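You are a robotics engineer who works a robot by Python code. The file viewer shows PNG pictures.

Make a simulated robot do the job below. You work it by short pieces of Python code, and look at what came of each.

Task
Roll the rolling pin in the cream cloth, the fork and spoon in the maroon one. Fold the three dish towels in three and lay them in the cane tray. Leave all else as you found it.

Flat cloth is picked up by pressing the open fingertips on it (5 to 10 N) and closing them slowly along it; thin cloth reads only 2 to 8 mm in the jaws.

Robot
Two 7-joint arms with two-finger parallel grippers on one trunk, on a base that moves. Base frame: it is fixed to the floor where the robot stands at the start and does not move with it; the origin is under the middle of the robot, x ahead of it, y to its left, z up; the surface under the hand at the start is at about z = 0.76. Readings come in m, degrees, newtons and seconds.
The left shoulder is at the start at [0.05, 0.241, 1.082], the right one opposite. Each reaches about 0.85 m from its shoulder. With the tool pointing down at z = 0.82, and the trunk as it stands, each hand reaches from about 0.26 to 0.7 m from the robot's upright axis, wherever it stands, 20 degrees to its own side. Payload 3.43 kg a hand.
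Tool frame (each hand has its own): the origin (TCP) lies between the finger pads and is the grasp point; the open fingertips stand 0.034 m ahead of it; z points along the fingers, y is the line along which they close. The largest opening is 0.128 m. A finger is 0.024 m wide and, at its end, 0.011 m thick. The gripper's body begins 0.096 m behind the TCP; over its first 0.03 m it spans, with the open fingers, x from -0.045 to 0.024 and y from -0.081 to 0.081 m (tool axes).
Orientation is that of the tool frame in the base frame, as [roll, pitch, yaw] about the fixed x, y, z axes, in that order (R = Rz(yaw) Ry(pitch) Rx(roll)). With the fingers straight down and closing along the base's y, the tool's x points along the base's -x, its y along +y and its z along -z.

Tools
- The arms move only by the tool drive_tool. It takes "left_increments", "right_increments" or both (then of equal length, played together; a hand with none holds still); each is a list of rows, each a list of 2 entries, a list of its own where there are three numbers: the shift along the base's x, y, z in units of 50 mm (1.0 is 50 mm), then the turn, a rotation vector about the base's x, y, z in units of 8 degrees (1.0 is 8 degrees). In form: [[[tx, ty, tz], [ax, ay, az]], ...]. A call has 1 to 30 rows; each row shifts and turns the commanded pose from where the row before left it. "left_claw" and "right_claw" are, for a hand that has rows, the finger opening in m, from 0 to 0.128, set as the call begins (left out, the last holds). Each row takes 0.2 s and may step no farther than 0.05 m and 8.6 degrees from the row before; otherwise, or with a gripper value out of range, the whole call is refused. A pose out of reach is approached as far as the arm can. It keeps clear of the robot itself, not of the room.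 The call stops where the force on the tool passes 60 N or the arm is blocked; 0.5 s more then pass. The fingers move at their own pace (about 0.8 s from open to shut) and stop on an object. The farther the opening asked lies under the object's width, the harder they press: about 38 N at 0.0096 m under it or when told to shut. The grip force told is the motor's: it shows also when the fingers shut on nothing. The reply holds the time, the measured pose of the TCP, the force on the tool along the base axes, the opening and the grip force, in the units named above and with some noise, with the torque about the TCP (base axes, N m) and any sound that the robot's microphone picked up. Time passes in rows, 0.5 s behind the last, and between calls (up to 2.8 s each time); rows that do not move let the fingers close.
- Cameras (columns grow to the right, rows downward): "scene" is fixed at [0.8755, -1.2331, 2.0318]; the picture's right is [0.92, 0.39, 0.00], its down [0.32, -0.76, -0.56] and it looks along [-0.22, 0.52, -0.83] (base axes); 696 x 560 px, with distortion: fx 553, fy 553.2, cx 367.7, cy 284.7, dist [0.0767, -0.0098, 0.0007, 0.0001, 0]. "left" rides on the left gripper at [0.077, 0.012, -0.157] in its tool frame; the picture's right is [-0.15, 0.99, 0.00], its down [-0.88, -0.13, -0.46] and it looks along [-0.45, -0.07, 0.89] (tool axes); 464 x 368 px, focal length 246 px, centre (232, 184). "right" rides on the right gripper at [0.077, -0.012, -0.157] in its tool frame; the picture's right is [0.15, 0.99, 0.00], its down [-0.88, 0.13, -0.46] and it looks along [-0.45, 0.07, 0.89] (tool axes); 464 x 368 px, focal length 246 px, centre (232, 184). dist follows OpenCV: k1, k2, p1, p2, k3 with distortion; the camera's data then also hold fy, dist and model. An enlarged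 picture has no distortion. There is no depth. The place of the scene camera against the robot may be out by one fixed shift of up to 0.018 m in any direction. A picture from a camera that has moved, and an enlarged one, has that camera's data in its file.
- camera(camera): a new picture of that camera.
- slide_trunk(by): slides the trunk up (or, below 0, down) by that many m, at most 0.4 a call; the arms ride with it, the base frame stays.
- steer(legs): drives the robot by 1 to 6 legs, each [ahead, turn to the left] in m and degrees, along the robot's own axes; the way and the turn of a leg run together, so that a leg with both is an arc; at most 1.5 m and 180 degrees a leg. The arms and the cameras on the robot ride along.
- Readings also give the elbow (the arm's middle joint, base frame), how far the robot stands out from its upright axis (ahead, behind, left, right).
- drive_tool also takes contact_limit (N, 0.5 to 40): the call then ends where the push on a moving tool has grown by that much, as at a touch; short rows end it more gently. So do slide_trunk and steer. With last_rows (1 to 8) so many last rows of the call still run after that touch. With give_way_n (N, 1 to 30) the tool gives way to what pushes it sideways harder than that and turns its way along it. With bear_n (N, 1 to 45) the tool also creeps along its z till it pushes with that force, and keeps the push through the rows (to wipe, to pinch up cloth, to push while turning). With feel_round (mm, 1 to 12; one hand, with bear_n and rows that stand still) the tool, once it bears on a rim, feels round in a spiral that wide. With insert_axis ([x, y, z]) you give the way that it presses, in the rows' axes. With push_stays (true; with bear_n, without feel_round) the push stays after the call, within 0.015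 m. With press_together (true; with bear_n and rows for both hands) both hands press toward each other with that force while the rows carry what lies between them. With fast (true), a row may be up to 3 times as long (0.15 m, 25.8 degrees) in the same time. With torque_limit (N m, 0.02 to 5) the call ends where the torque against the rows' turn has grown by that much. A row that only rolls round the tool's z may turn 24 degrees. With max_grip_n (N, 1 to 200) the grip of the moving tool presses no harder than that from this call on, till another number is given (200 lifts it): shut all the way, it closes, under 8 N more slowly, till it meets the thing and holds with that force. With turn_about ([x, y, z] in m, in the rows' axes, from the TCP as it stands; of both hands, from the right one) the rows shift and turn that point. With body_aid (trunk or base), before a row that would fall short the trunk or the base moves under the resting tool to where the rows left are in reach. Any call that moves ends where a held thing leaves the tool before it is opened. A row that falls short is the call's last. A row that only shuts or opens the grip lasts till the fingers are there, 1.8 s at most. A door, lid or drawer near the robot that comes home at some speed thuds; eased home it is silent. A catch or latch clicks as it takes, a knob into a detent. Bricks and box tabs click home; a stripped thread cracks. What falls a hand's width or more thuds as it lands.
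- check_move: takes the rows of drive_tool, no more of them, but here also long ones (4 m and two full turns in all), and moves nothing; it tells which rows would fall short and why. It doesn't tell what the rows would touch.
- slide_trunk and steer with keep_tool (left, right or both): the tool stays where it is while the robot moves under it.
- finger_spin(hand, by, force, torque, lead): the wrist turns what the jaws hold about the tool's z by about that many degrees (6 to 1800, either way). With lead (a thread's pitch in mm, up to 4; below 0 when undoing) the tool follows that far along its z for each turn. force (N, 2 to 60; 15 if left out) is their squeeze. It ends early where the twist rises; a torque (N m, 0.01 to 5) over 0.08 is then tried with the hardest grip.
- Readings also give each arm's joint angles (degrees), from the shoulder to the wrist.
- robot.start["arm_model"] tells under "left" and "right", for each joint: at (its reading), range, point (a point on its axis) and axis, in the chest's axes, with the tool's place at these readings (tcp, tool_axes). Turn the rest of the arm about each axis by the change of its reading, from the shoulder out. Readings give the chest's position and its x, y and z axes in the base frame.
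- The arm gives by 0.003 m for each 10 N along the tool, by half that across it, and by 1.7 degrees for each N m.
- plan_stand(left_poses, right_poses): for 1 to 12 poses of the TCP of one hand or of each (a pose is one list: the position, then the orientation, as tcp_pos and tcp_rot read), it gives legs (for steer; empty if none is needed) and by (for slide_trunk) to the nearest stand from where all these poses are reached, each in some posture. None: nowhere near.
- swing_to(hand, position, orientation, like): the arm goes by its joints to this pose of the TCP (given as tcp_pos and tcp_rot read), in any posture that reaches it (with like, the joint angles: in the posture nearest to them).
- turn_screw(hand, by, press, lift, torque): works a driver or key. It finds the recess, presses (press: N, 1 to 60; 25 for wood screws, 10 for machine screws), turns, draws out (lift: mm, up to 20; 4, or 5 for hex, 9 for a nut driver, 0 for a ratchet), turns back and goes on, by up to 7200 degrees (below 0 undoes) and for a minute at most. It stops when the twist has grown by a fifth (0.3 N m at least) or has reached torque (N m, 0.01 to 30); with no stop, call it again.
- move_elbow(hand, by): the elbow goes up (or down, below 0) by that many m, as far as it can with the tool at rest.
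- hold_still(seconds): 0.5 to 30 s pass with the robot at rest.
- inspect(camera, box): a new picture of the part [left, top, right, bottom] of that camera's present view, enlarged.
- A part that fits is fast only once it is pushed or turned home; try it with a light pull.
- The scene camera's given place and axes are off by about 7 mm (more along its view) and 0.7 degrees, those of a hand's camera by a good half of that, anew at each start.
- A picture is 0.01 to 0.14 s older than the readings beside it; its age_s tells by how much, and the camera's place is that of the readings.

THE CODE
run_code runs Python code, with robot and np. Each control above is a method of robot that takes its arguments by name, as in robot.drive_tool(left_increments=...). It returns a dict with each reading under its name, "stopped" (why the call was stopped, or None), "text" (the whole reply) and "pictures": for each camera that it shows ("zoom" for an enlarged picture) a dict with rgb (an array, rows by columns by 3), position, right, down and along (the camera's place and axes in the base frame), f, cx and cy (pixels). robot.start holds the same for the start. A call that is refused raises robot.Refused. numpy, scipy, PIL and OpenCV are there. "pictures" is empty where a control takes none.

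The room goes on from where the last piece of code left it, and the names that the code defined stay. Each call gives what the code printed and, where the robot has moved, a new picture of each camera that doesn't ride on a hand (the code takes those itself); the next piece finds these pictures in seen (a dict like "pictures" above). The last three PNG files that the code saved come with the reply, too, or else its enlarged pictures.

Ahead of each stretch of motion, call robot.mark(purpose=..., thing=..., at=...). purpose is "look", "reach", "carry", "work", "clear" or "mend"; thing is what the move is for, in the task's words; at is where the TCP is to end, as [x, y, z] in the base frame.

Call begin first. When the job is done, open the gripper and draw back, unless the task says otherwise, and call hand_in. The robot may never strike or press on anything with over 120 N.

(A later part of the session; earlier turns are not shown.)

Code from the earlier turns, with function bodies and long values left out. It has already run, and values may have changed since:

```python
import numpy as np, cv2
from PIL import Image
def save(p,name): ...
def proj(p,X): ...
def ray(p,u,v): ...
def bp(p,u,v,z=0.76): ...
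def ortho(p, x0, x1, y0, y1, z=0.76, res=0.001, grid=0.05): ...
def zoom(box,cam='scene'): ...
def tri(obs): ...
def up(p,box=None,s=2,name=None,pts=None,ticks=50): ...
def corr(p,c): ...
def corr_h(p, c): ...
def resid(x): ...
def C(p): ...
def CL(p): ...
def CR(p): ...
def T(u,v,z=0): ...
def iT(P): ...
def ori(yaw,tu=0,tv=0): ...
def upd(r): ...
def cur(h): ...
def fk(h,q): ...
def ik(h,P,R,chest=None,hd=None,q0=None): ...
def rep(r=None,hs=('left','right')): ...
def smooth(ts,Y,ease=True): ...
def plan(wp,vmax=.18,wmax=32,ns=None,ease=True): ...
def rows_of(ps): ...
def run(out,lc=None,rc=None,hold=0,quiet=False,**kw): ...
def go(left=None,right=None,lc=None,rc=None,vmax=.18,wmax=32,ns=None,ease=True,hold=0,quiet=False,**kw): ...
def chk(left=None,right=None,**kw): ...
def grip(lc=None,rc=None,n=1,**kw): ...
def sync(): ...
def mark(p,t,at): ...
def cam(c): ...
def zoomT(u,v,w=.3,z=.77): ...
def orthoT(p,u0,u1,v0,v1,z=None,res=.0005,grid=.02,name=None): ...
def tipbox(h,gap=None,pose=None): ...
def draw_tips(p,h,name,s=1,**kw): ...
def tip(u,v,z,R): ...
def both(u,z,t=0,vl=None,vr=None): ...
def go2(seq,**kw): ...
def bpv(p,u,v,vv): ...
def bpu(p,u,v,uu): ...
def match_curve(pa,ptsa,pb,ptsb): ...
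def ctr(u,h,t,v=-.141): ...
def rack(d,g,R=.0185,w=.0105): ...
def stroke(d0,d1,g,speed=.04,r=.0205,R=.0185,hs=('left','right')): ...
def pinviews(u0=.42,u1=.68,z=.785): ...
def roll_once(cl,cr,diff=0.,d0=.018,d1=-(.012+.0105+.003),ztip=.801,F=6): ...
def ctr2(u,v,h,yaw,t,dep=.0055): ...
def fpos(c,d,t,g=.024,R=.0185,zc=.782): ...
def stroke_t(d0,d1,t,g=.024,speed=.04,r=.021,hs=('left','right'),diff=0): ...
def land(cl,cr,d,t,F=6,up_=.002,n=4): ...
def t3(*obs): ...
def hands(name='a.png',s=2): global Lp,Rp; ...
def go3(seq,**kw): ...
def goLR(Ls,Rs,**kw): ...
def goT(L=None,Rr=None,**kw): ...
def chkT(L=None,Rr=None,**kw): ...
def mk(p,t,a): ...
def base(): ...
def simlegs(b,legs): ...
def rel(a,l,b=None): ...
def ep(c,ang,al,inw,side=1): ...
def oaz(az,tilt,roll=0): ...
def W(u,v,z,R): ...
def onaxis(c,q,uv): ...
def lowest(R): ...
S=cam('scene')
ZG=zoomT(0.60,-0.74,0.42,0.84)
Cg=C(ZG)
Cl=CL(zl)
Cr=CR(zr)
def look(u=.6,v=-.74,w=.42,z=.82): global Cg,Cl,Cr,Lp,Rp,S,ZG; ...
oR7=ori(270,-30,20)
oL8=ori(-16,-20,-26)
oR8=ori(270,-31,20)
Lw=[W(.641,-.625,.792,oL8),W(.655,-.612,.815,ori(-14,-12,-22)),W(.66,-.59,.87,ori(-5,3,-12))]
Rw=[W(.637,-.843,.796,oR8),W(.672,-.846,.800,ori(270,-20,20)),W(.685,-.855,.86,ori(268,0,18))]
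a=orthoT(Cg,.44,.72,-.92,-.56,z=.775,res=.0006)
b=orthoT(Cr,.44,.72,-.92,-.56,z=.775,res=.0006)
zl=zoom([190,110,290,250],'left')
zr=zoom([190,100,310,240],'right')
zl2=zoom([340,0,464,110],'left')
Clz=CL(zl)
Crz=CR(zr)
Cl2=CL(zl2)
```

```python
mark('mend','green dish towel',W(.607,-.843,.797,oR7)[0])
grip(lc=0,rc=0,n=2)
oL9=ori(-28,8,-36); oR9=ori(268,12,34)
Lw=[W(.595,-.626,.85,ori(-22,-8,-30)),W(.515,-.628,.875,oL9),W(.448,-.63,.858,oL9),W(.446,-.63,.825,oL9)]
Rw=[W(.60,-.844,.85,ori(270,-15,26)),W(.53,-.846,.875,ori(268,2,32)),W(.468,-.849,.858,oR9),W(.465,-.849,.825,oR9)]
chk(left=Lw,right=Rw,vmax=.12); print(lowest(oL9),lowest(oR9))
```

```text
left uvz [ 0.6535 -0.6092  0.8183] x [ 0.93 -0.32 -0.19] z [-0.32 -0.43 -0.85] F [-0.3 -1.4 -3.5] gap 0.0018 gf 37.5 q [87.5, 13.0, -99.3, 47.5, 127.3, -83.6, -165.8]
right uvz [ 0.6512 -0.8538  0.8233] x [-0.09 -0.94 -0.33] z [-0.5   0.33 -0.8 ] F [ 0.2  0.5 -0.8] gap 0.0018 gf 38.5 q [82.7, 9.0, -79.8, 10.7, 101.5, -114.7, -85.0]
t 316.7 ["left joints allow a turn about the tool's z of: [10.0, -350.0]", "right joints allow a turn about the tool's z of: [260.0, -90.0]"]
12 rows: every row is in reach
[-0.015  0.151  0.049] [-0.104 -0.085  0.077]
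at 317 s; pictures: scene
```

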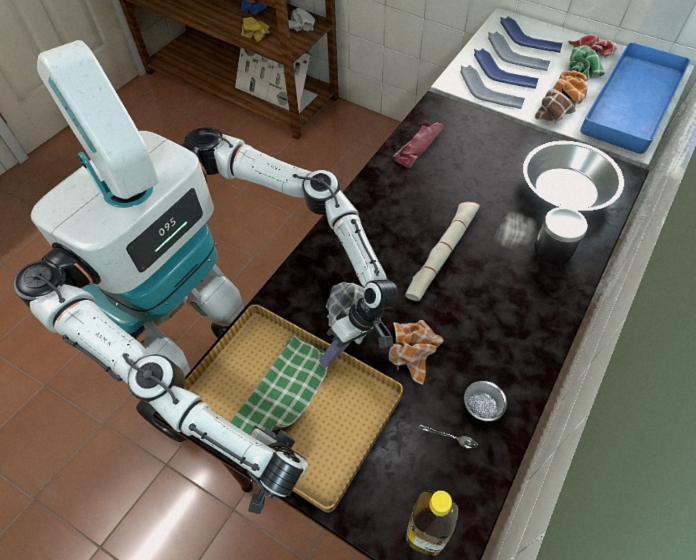

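```python
go(left=Lw,right=Rw,lc=0,rc=0,vmax=.12,hold=1,quiet=True)
look(.55,w=.36)
a=orthoT(Cg,.40,.68,-.92,-.56,z=.77,res=.0006); b=orthoT(Cl,.40,.68,-.92,-.56,z=.77,res=.0006)
Image.fromarray(np.hstack([a,b])).save('b.png')
```

```text
at 320 s; pictures: scene, z2.png, a.png, b.png
```

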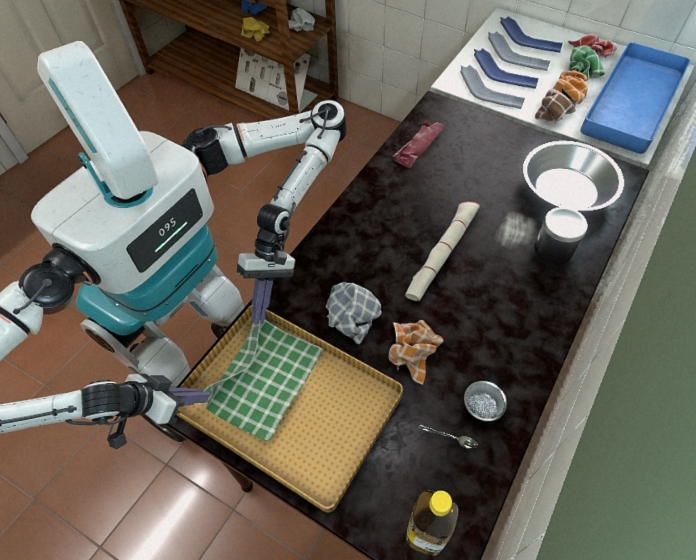

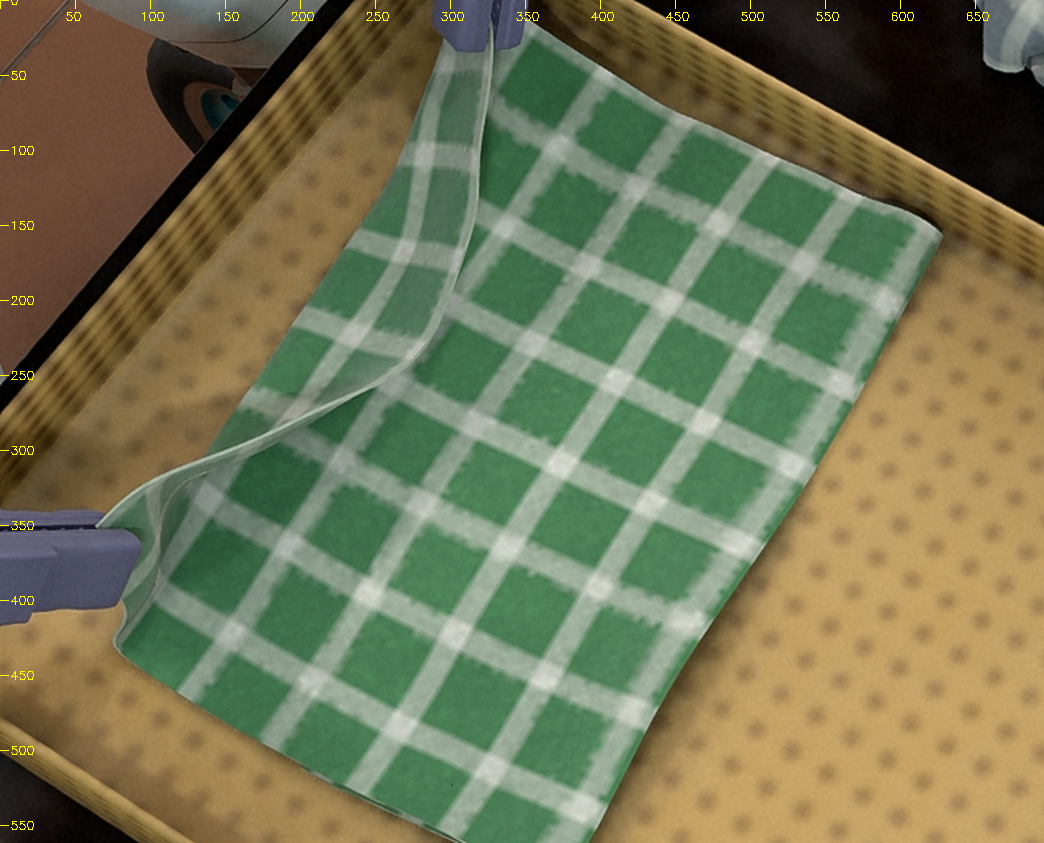

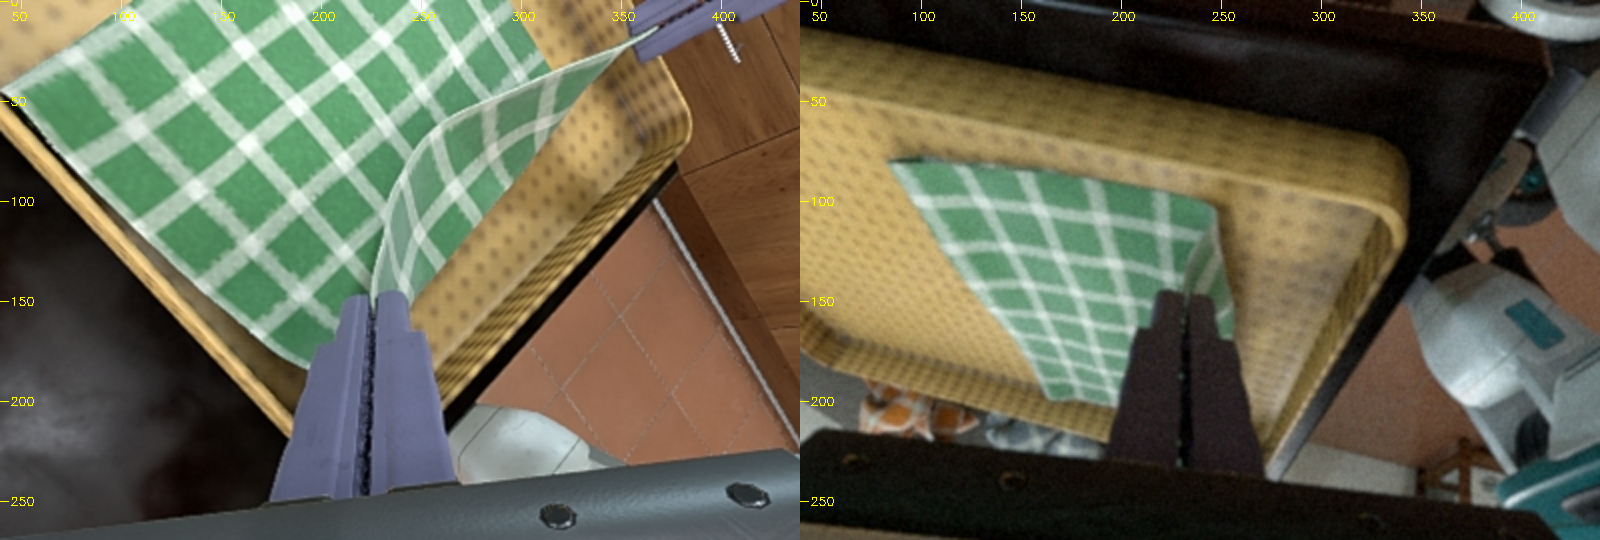

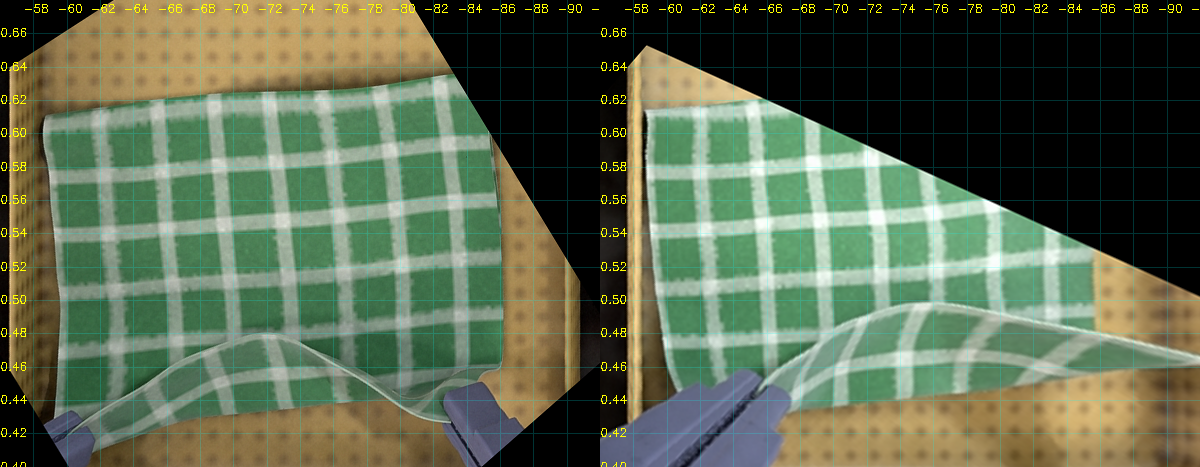

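```python
Lw=[W(.490,-.622,.838,ori(-26,0,-34)),W(.540,-.618,.828,ori(-22,-10,-30)),W(.580,-.616,.798,ori(-17,-18,-27))]
Rw=[W(.512,-.850,.838,ori(269,-2,30)),W(.562,-.848,.828,ori(270,-16,25)),W(.602,-.845,.797,ori(270,-30,20))]
chk(left=Lw,right=Rw,vmax=.11)
mark('work','green dish towel',Rw[-1][0])
go(left=Lw,right=Rw,lc=0,rc=0,vmax=.11,hold=1,quiet=True)
look(.57,w=.36)
a=orthoT(Cg,.44,.70,-.92,-.56,z=.774,res=.0006); b=orthoT(Cl,.44,.70,-.92,-.56,z=.774,res=.0006)
Image.fromarray(np.hstack([a,b])).save('b.png')
```

```text
8 rows: every row is in reach
at 323 s; pictures: scene, z2.png, a.png, b.png
```

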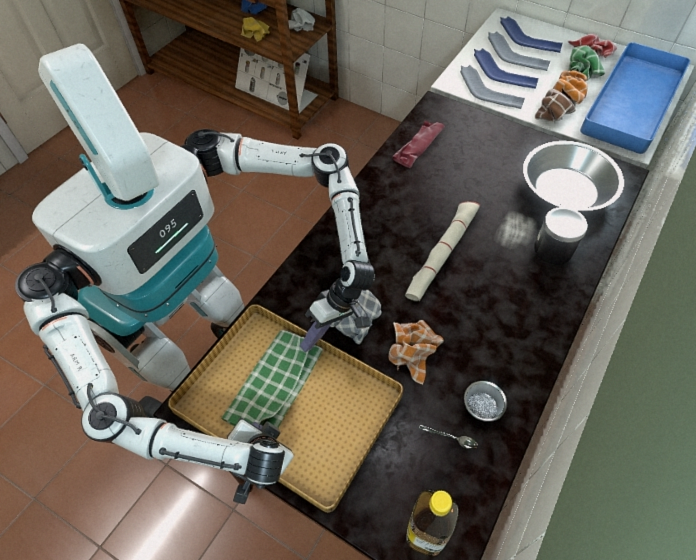

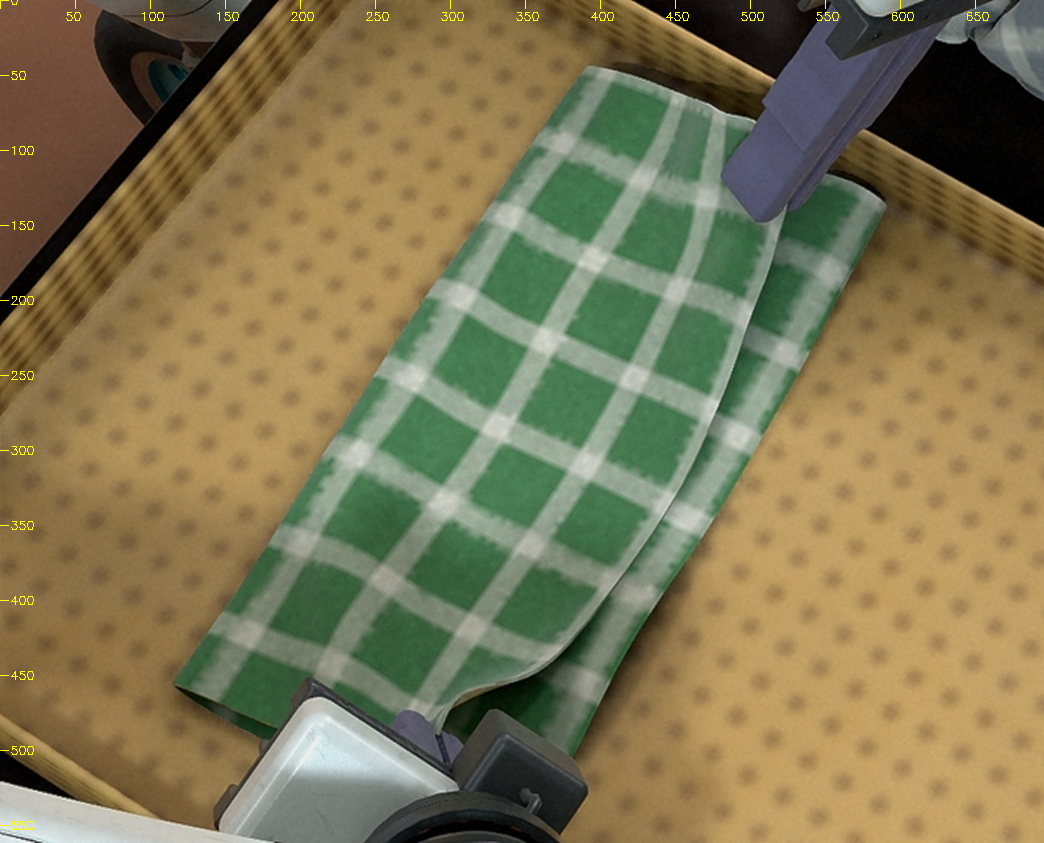

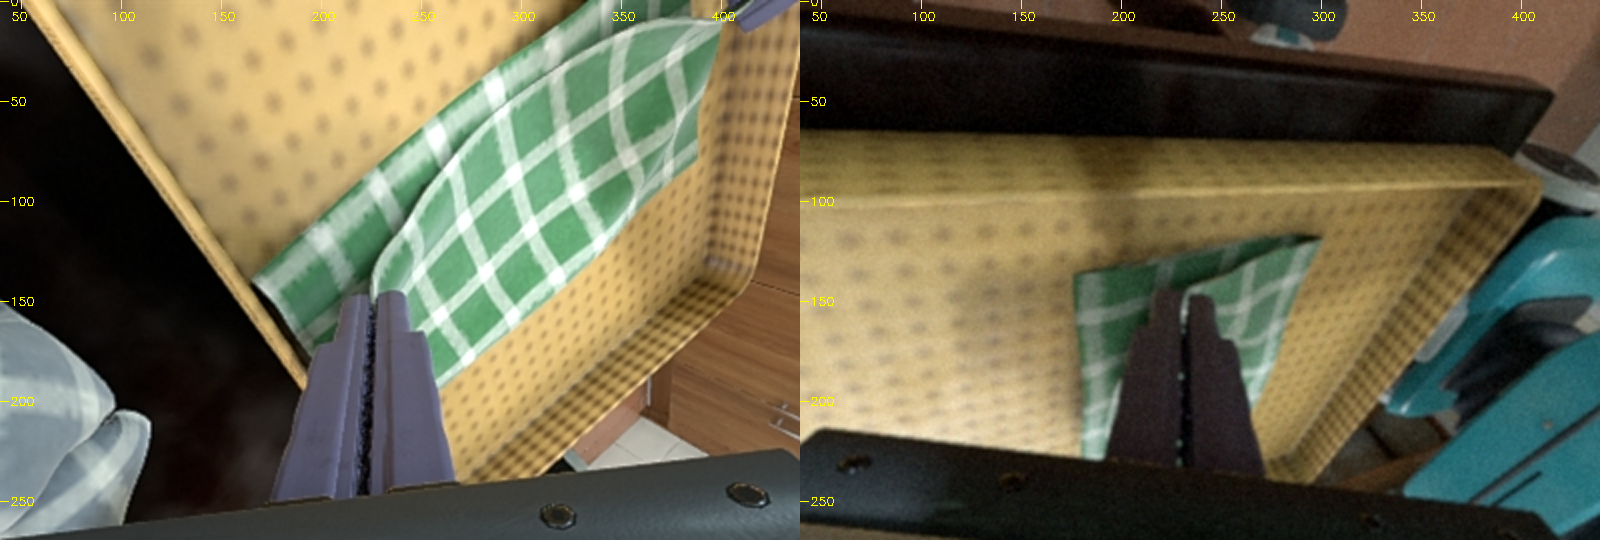

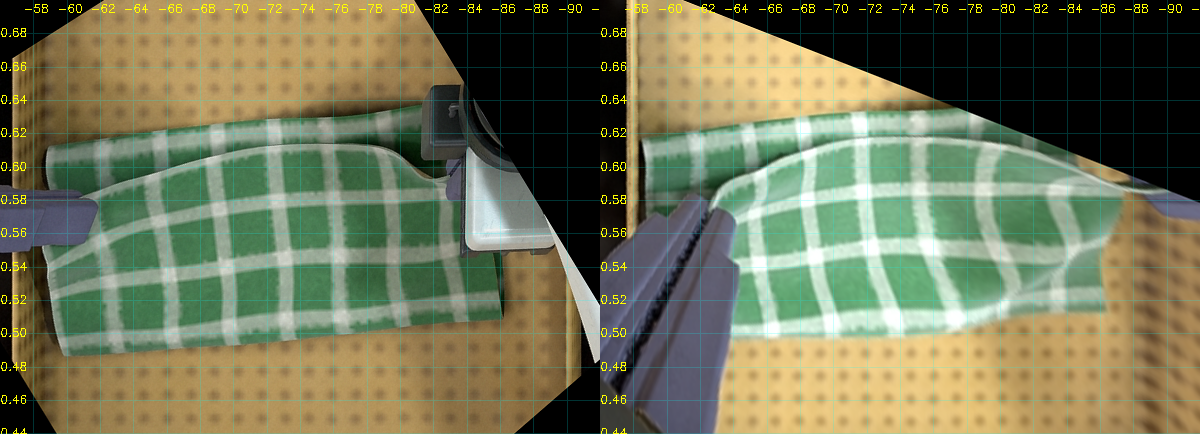

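```python
Lw=[W(.590,-.616,.797,ori(-17,-18,-25))]; Rw=[W(.611,-.845,.793,ori(270,-28,20))]
go(left=Lw,right=Rw,lc=0,rc=0,ns=[2],quiet=True)
Lw=[W(.591,-.616,.798,ori(-17,-17,-22)),W(.612,-.600,.799,ori(-15,-8,-6)),W(.628,-.590,.803,ori(-12,0,0)),W(.63,-.58,.87,ori(10,8,0))]
Rw=[W(.612,-.845,.794,ori(270,-26,19)),W(.640,-.852,.790,ori(270,-12,14)),W(.662,-.856,.790,ori(270,-2,12)),W(.66,-.85,.87,ori(268,8,16))]
chk(left=Lw,right=Rw,ns=[2,2,1.5,3])
mark('clear','green dish towel',Rw[-1][0])
go(left=Lw,right=Rw,lc=.018,rc=.02,ns=[2,2,1.5,3],hold=2)
look(.57,w=.36)
a=orthoT(Cg,.44,.70,-.92,-.56,z=.774,res=.0006); b=orthoT(Cr,.44,.70,-.92,-.56,z=.774,res=.0006)
Image.fromarray(np.hstack([a,b])).save('b.png')
```

```text
11 rows: every row is in reach
left uvz [ 0.6266 -0.5796  0.9042] x [0.97 0.18 0.14] z [ 0.14 -0.   -0.99] F [-0.4  0.3 -0.3] gap 0.018 gf 0.1 q [116.1, 17.7, -115.6, 88.7, 108.7, -71.4, -105.1]
right uvz [ 0.6556 -0.8588  0.9026] x [-0.02 -0.96 -0.28] z [ 0.14  0.28 -0.95] F [-0.   1.1 -0.9] gap 0.0198 gf 0.1 q [82.1, 46.3, -70.2, 89.0, 91.1, -87.4, -46.7]
t 326.3 ["left joints allow a turn about the tool's z of: [70.0, -290.0]", "right joints allow a turn about the tool's z of: [220.0, -120.0]"]
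at 326 s; pictures: scene, z2.png, a.png, b.png
```

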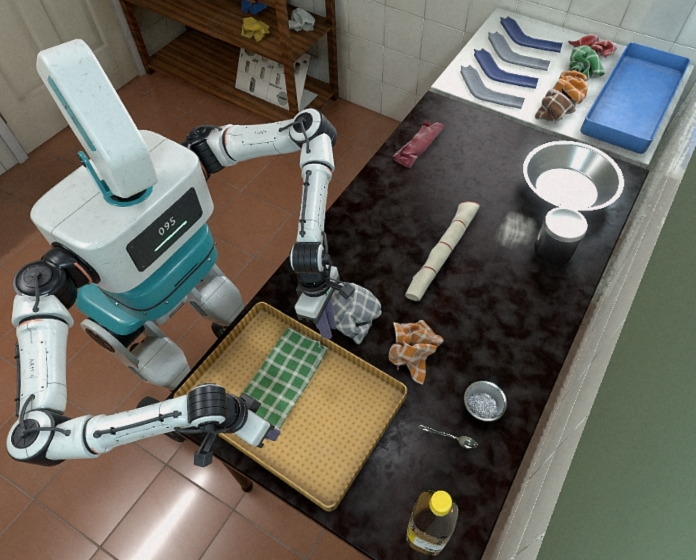

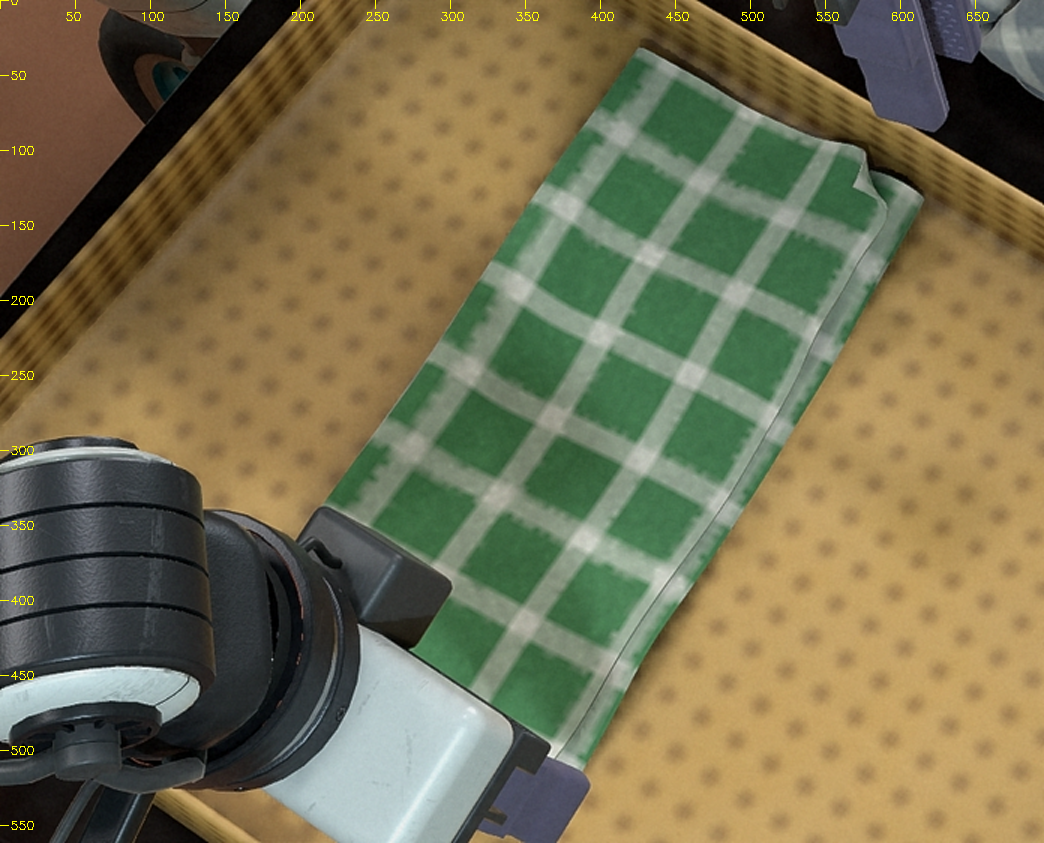

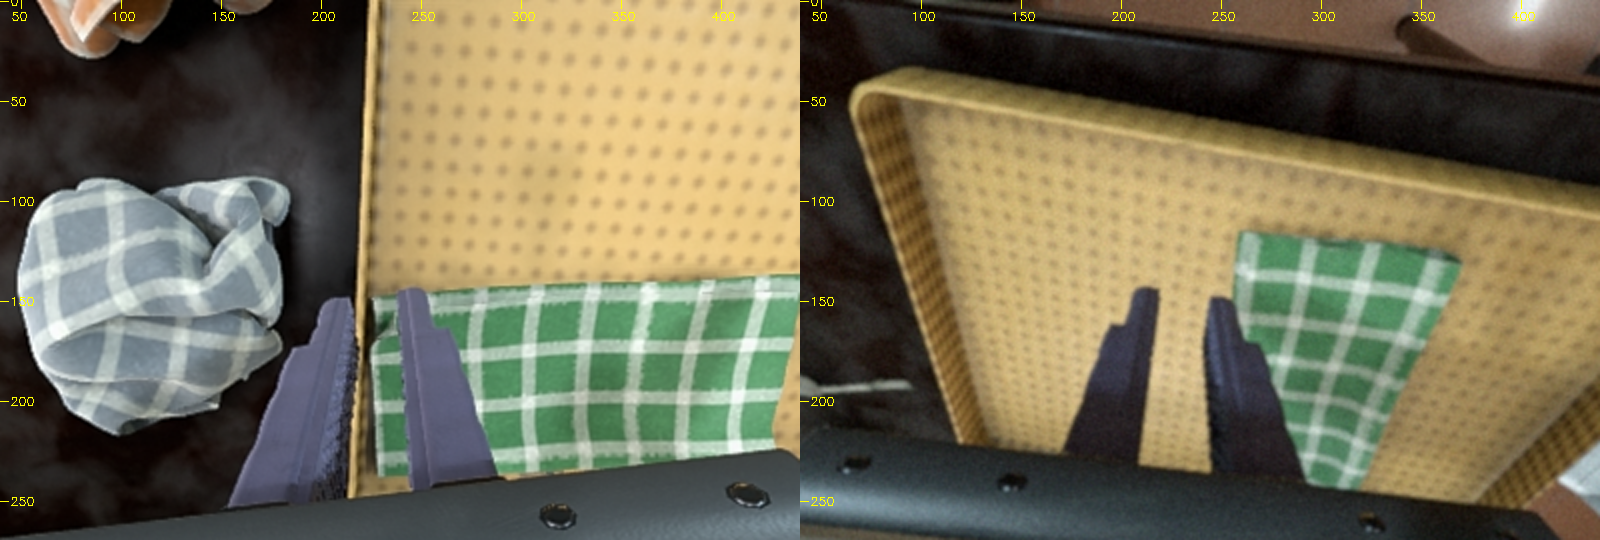

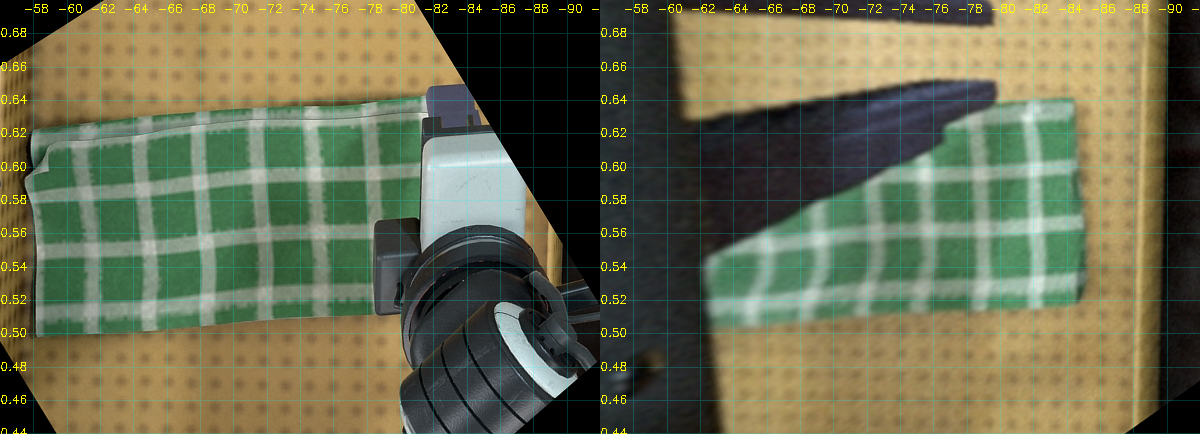

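```python
zt=zoom([140,280,430,530]); Ct=C(zt); up(zt,None,1.4,'z2.png')
zl=zoom([35,75,195,230],'left'); up(zl,None,2.2,'z1.png')
ZB=zoomT(0.61,-0.45,0.2,0.79); up(ZB,None,1.4,'z3.png');
```

```text
at 326 s; pictures: z2.png, z1.png, z3.png
```

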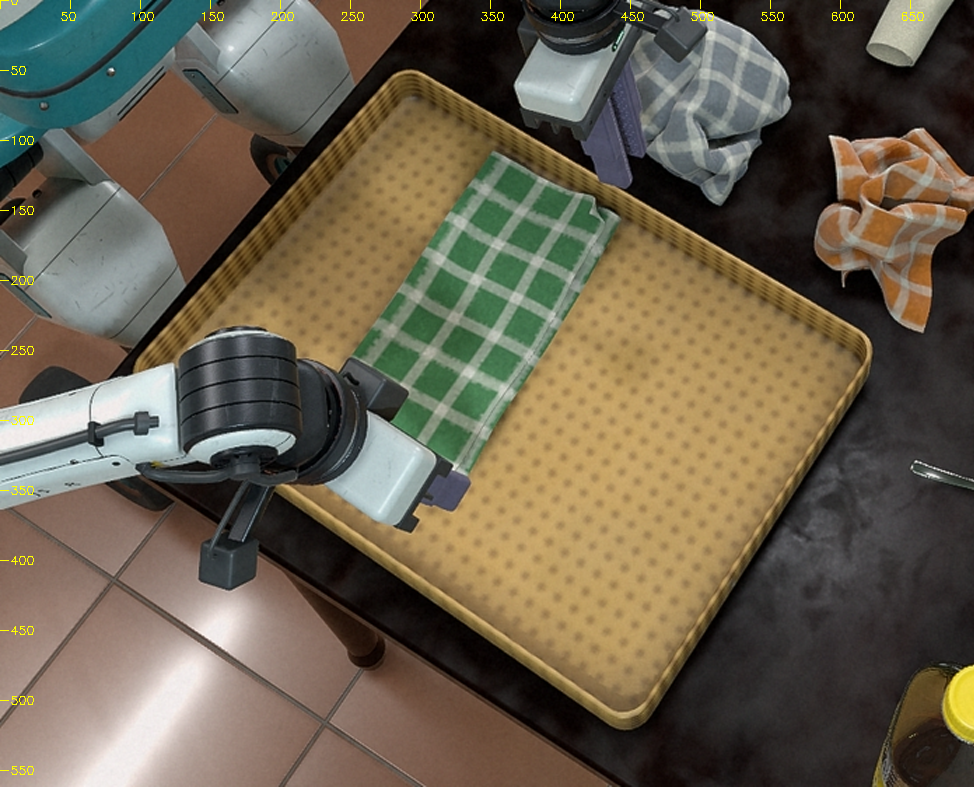

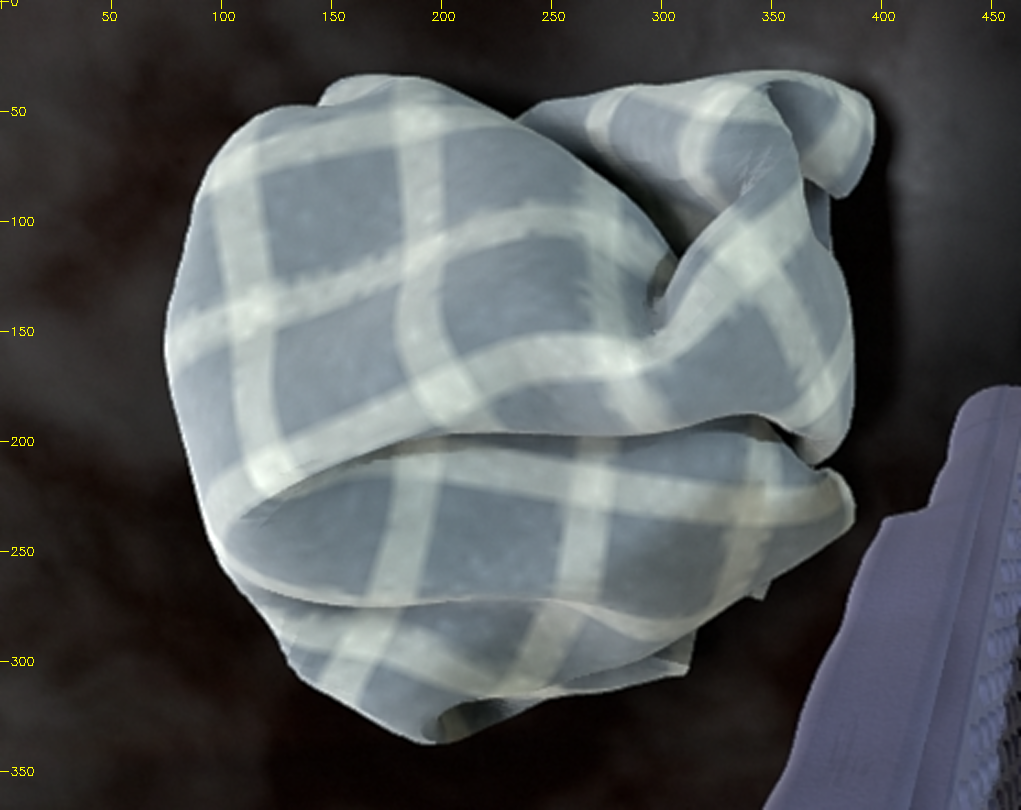

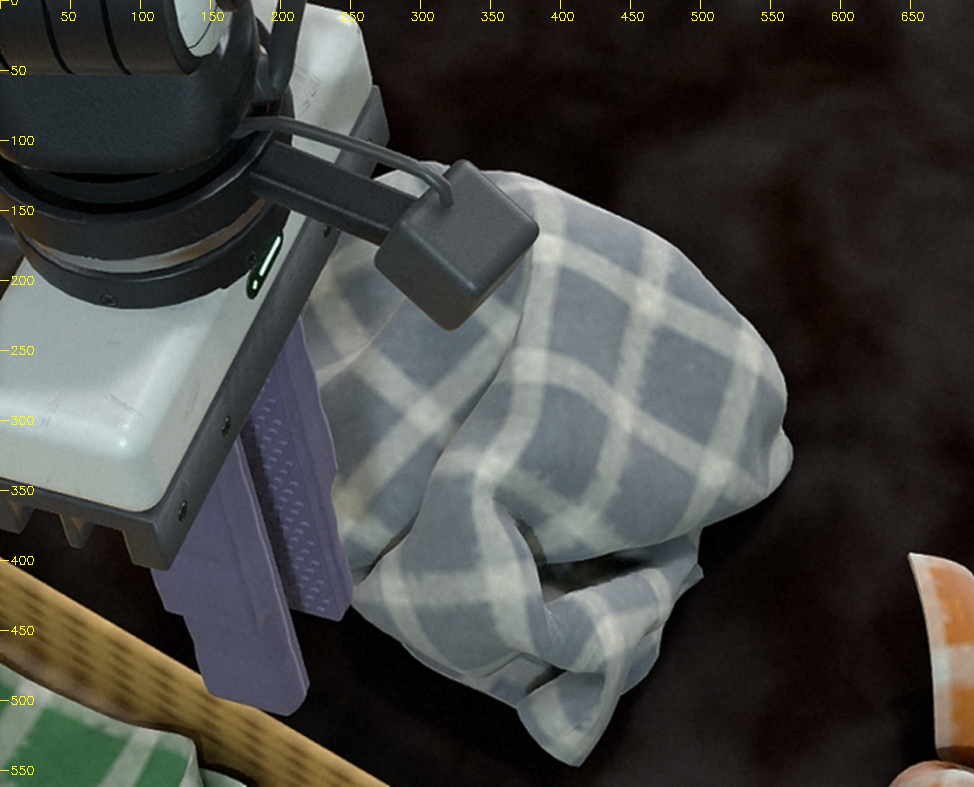

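```python
Cb=C(ZB); Clz=CL(zl)
for nm,a,b in [('X1',(465,212),(113,140)),('X2',(445,295),(190,115)),('X3',(350,335),(283,163)),('X4',(370,260),(203,180)),('X5',(305,293),(268,220)),('X6',(370,425),(340,115)),('X7',(295,418),(372,180)),('tip',(412,546),(392,60)),('X8',(245,355),(345,228))]:
    print(nm,t3((Cb,*a),(Clz,*b)))
def plane(c,a,b):
    n=np.cross(ray(c,*a),ray(c,*b)); return n/np.linalg.norm(n),np.array(c['position'])
n1,p1=plane(Ct,(305,53),(610,234)); 
for q in [(223.5,5),(216,245)]:
    d=ray(Cl,*q); o_=np.array(Cl['position']); t=(p1-o_)@n1/(d@n1); print('rim',iT(o_+d*t))
for zz in (.795,.80): print([iT(bp(Ct,*q,zz)).round(3)[:2] for q in [(272,62),(97,255),(440,508),(466,503),(622,254),(614,238),(300,52)]])
print('green',[iT(bp(Ct,*q,.775)).round(3)[:2] for q in [(353,108),(442,155),(253,255),(335,335)]], iT(bp(Cr,371,130,.775)),iT(bp(Cr,259,115,.772)))
```

```text
X1 (array([ 0.6445, -0.4263,  0.8368]), np.float64(0.0003))
X2 (array([ 0.6536, -0.4538,  0.8262]), np.float64(0.0018))
X3 (array([ 0.6354, -0.4901,  0.8308]), np.float64(0.0013))
X4 (array([ 0.6356, -0.4756,  0.865 ]), np.float64(0.0022))
X5 (array([ 0.6044, -0.4724,  0.8091]), np.float64(0.0015))
X6 (array([ 0.6532, -0.5069,  0.8057]), np.float64(0.0005))
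X7 (array([ 0.6256, -0.518 ,  0.8024]), np.float64(0.0013))
tip (array([ 0.6774, -0.5203,  0.7563]), np.float64(0.0013))
X8 (array([ 0.6005, -0.5068,  0.808 ]), np.float64(0.0021))
rim [ 0.765  -0.5694  0.7897]
rim [ 0.5063 -0.566   0.8028]
[array([ 0.393, -0.589]), array([ 0.385, -0.874]), array([ 0.83 , -0.899]), array([ 0.849, -0.883]), array([ 0.853, -0.587]), array([ 0.837, -0.576]), array([ 0.413, -0.562])]
[array([ 0.396, -0.591]), array([ 0.387, -0.875]), array([ 0.831, -0.9  ]), array([ 0.85 , -0.883]), array([ 0.854, -0.589]), array([ 0.838, -0.578]), array([ 0.415, -0.564])]
green [array([ 0.5  , -0.582]), array([ 0.621, -0.58 ]), array([ 0.515, -0.784]), array([ 0.641, -0.81 ])] [ 0.5188 -0.8479  0.775 ] [ 0.6416 -0.843   0.772 ]
at 326 s; pictures: none, as the robot has not moved
```

```python
sync()
Lw=[W(.632,-.535,.885,ori(50,6,0)),W(.634,-.507,.865,ori(88,6,0)),W(.634,-.505,.850,ori(90,6,0))]
Rw=[W(.57,-.77,.865,ori(222,4,8)),W(.484,-.702,.82,ori(181,0,0)),W(.481,-.70,.768,ori(180,0,0))]
chk(left=Lw,right=Rw,wmax=42)
mark('reach','blue dish towel',W(.634,-.505,.795,ori(90,6,0))[0])
go(left=Lw,right=Rw,lc=.045,rc=.12,wmax=42,quiet=True)
mark('work','green dish towel',W(.515,-.70,.768,ori(180,0,0))[0])
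go(right=[W(.515,-.70,.768,ori(180,0,0))],vmax=.05)
zl=zoom([130,70,330,250],'left'); up(zl,None,2,'z1.png')
zr=cam('right'); up(zr,None,2,'z3.png')
ZB=zoomT(0.58,-0.62,0.45,0.79); up(ZB,None,1.4,'z2.png');
```

```text
16 rows: every row is in reach
right uvz [ 0.5144 -0.7001  0.8023] x [-1.   -0.01  0.  ] z [-0. -0. -1.] F [-2.6 -0.4 -0.9] gap 0.1195 gf 0.1 q [78.8, 23.6, -85.3, 106.0, 80.3, -93.0, 80.9]
t 331.0 ["right joints allow a turn about the tool's z of: [100.0, -250.0]"]
at 331 s; pictures: scene, z1.png, z3.png, z2.png
```

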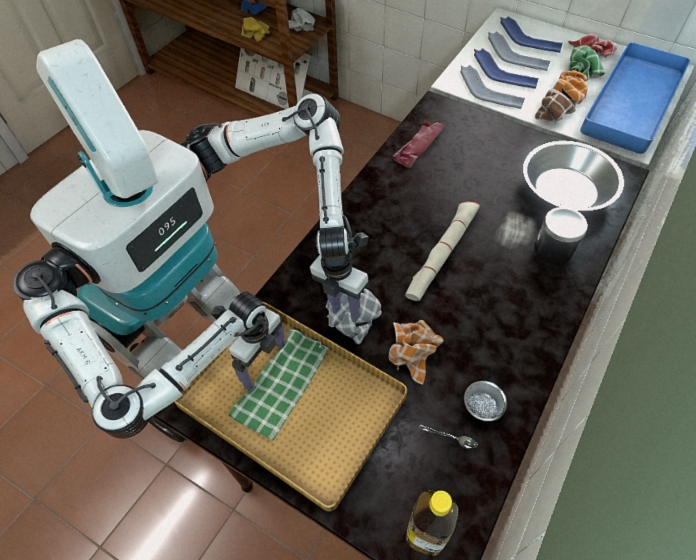

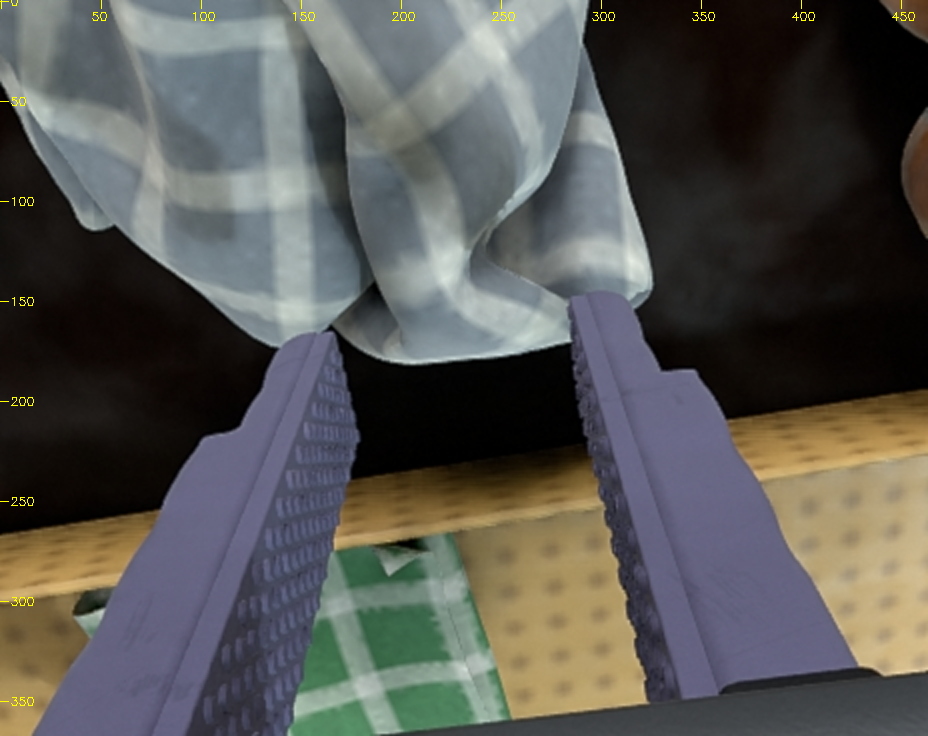

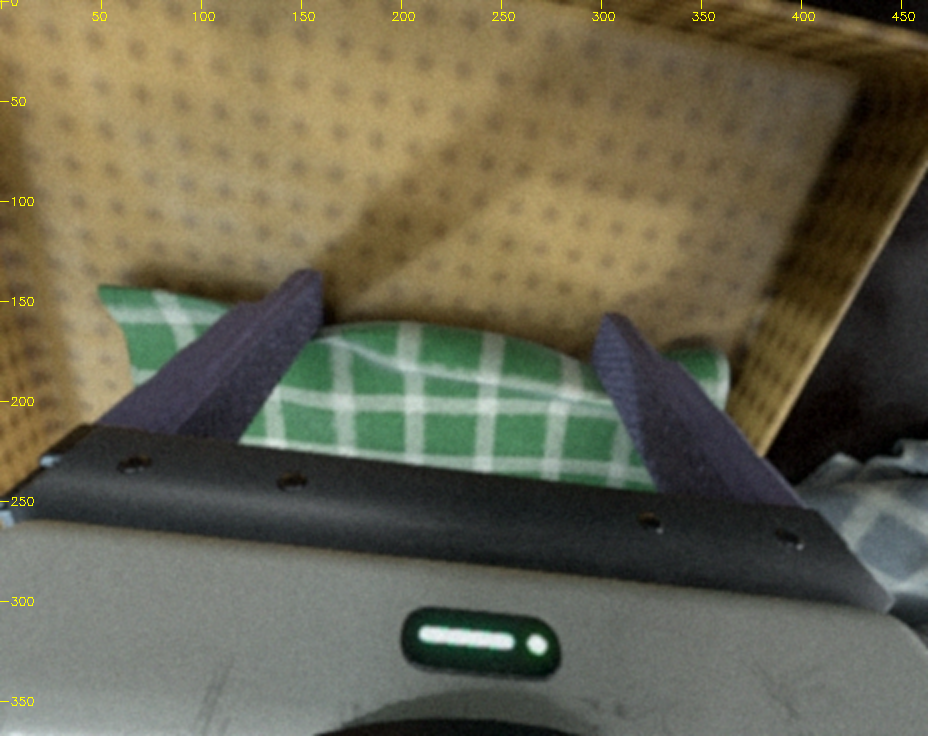

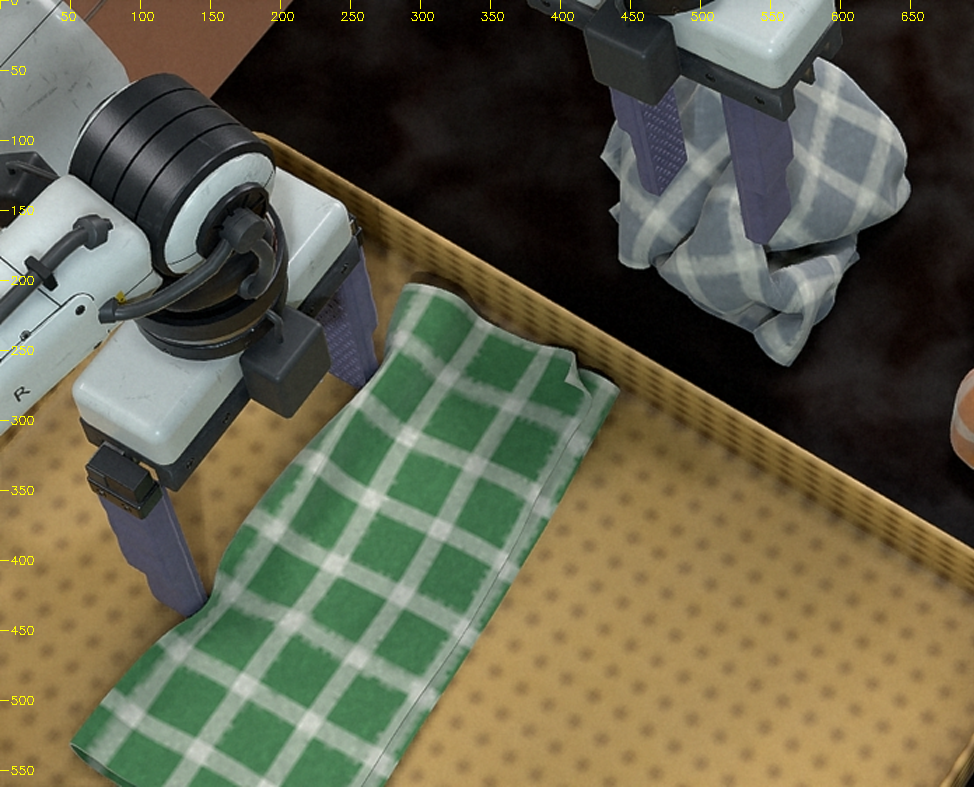

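```python
mark('reach','blue dish towel',W(.637,-.501,.797,ori(90,6,0))[0])
go(left=[W(.637,-.501,.825,ori(90,6,0)),W(.638,-.501,.797,ori(90,6,0))],right=[W(.495,-.70,.775,ori(180,0,0)),W(.49,-.715,.83,ori(186,0,2))],lc=.036,rc=.12,ns=[2,2],quiet=True)
grip(lc=0,n=2)
Lw=[W(.638,-.503,.90,ori(85,12,-3)),W(.645,-.525,1.06,oaz(-10,35,85)),W(.66,-.555,1.19,oaz(-15,60,80))]
Rw=[W(.50,-.76,.90,oaz(70,14,145)),W(.53,-.78,.945,oaz(62,40,170)),W(.555,-.78,.96,oaz(62,62,180))]
chk(left=Lw,right=Rw,vmax=.2,wmax=40)
```

```text
left uvz [ 0.634  -0.5017  0.8304] x [0. 1. 0.] z [ 0.1   0.   -0.99] F [ 0.4  0.6 -0.1] gap 0.0022 gf 37.9 q [111.5, 26.4, -123.9, 91.7, 104.7, -63.8, -32.1]
t 334.6 ["left joints allow a turn about the tool's z of: [140.0, -210.0]"]
14 rows: every row is in reach
at 335 s; pictures: scene
```

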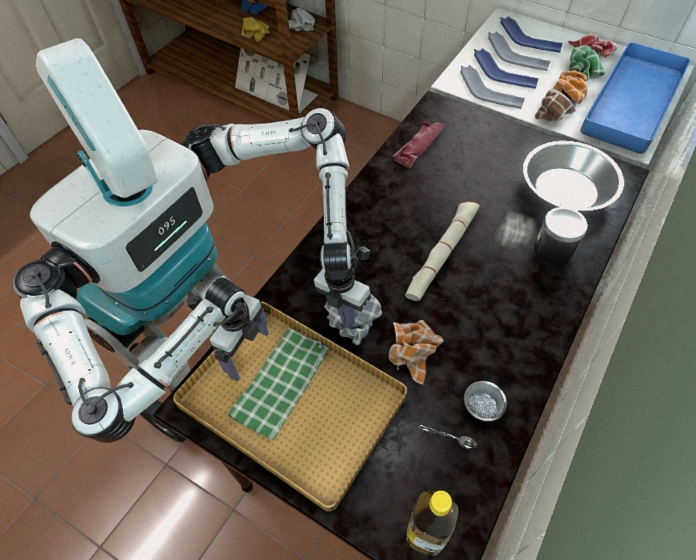

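```python
Lw=[W(.638,-.495,.90,ori(85,12,-3)),W(.645,-.505,1.06,oaz(-10,35,85)),W(.66,-.545,1.19,oaz(-15,60,80))]
mark('carry','blue dish towel',Lw[-1][0])
go(left=Lw,right=Rw,lc=0,rc=.045,vmax=.2,wmax=40,hold=3)
```

```text
left uvz [ 0.6306 -0.5383  1.2072] x [0.34 0.93 0.15] z [ 0.84 -0.22 -0.5 ] F [0.9 0.7 0.6] gap 0.0022 gf 38.2 q [147.6, 40.9, -108.1, 113.0, 85.3, -61.1, -35.5]
right uvz [ 0.5405 -0.806   0.976 ] x [-0.22 -0.42 -0.88] z [ 0.42  0.78 -0.47] F [-0.7  1.4 -0.7] gap 0.0454 gf 0.1 q [56.1, 81.3, -52.9, 129.3, 112.4, -37.2, -27.4]
t 338.1 ["left joints allow a turn about the tool's z of: [130.0, -210.0]", "right joints allow a turn about the tool's z of: [200.0, -140.0]"]
at 338 s; pictures: scene
```

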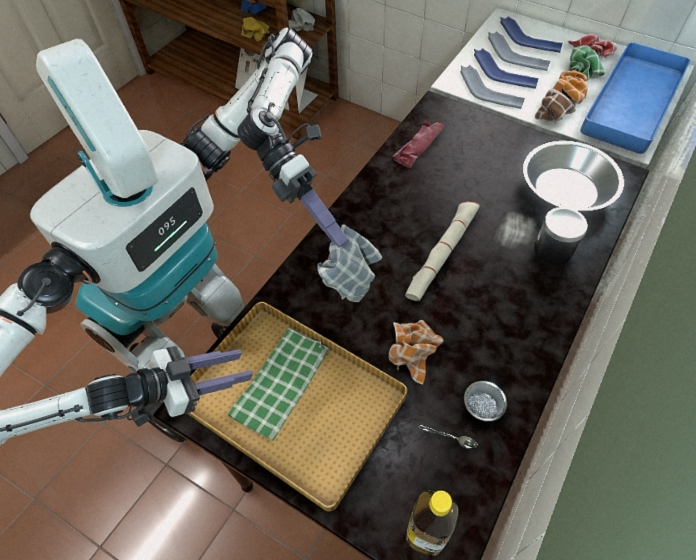

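```python
def hang(u,v,z=1.02,w=.4,box=(140,30,340,240)):
    global S,ZG,zr,Cg,Cr
    S=cam('scene'); zr=zoom(list(box),'right'); up(zr,None,2.3,'z1.png'); ZG=zoomT(u,v,w,z); up(ZG,None,1.5,'z2.png'); Cg=C(ZG); Cr=CR(zr)
hang(.66,-.55)
```

```text
at 341 s; pictures: z1.png, z2.png
```

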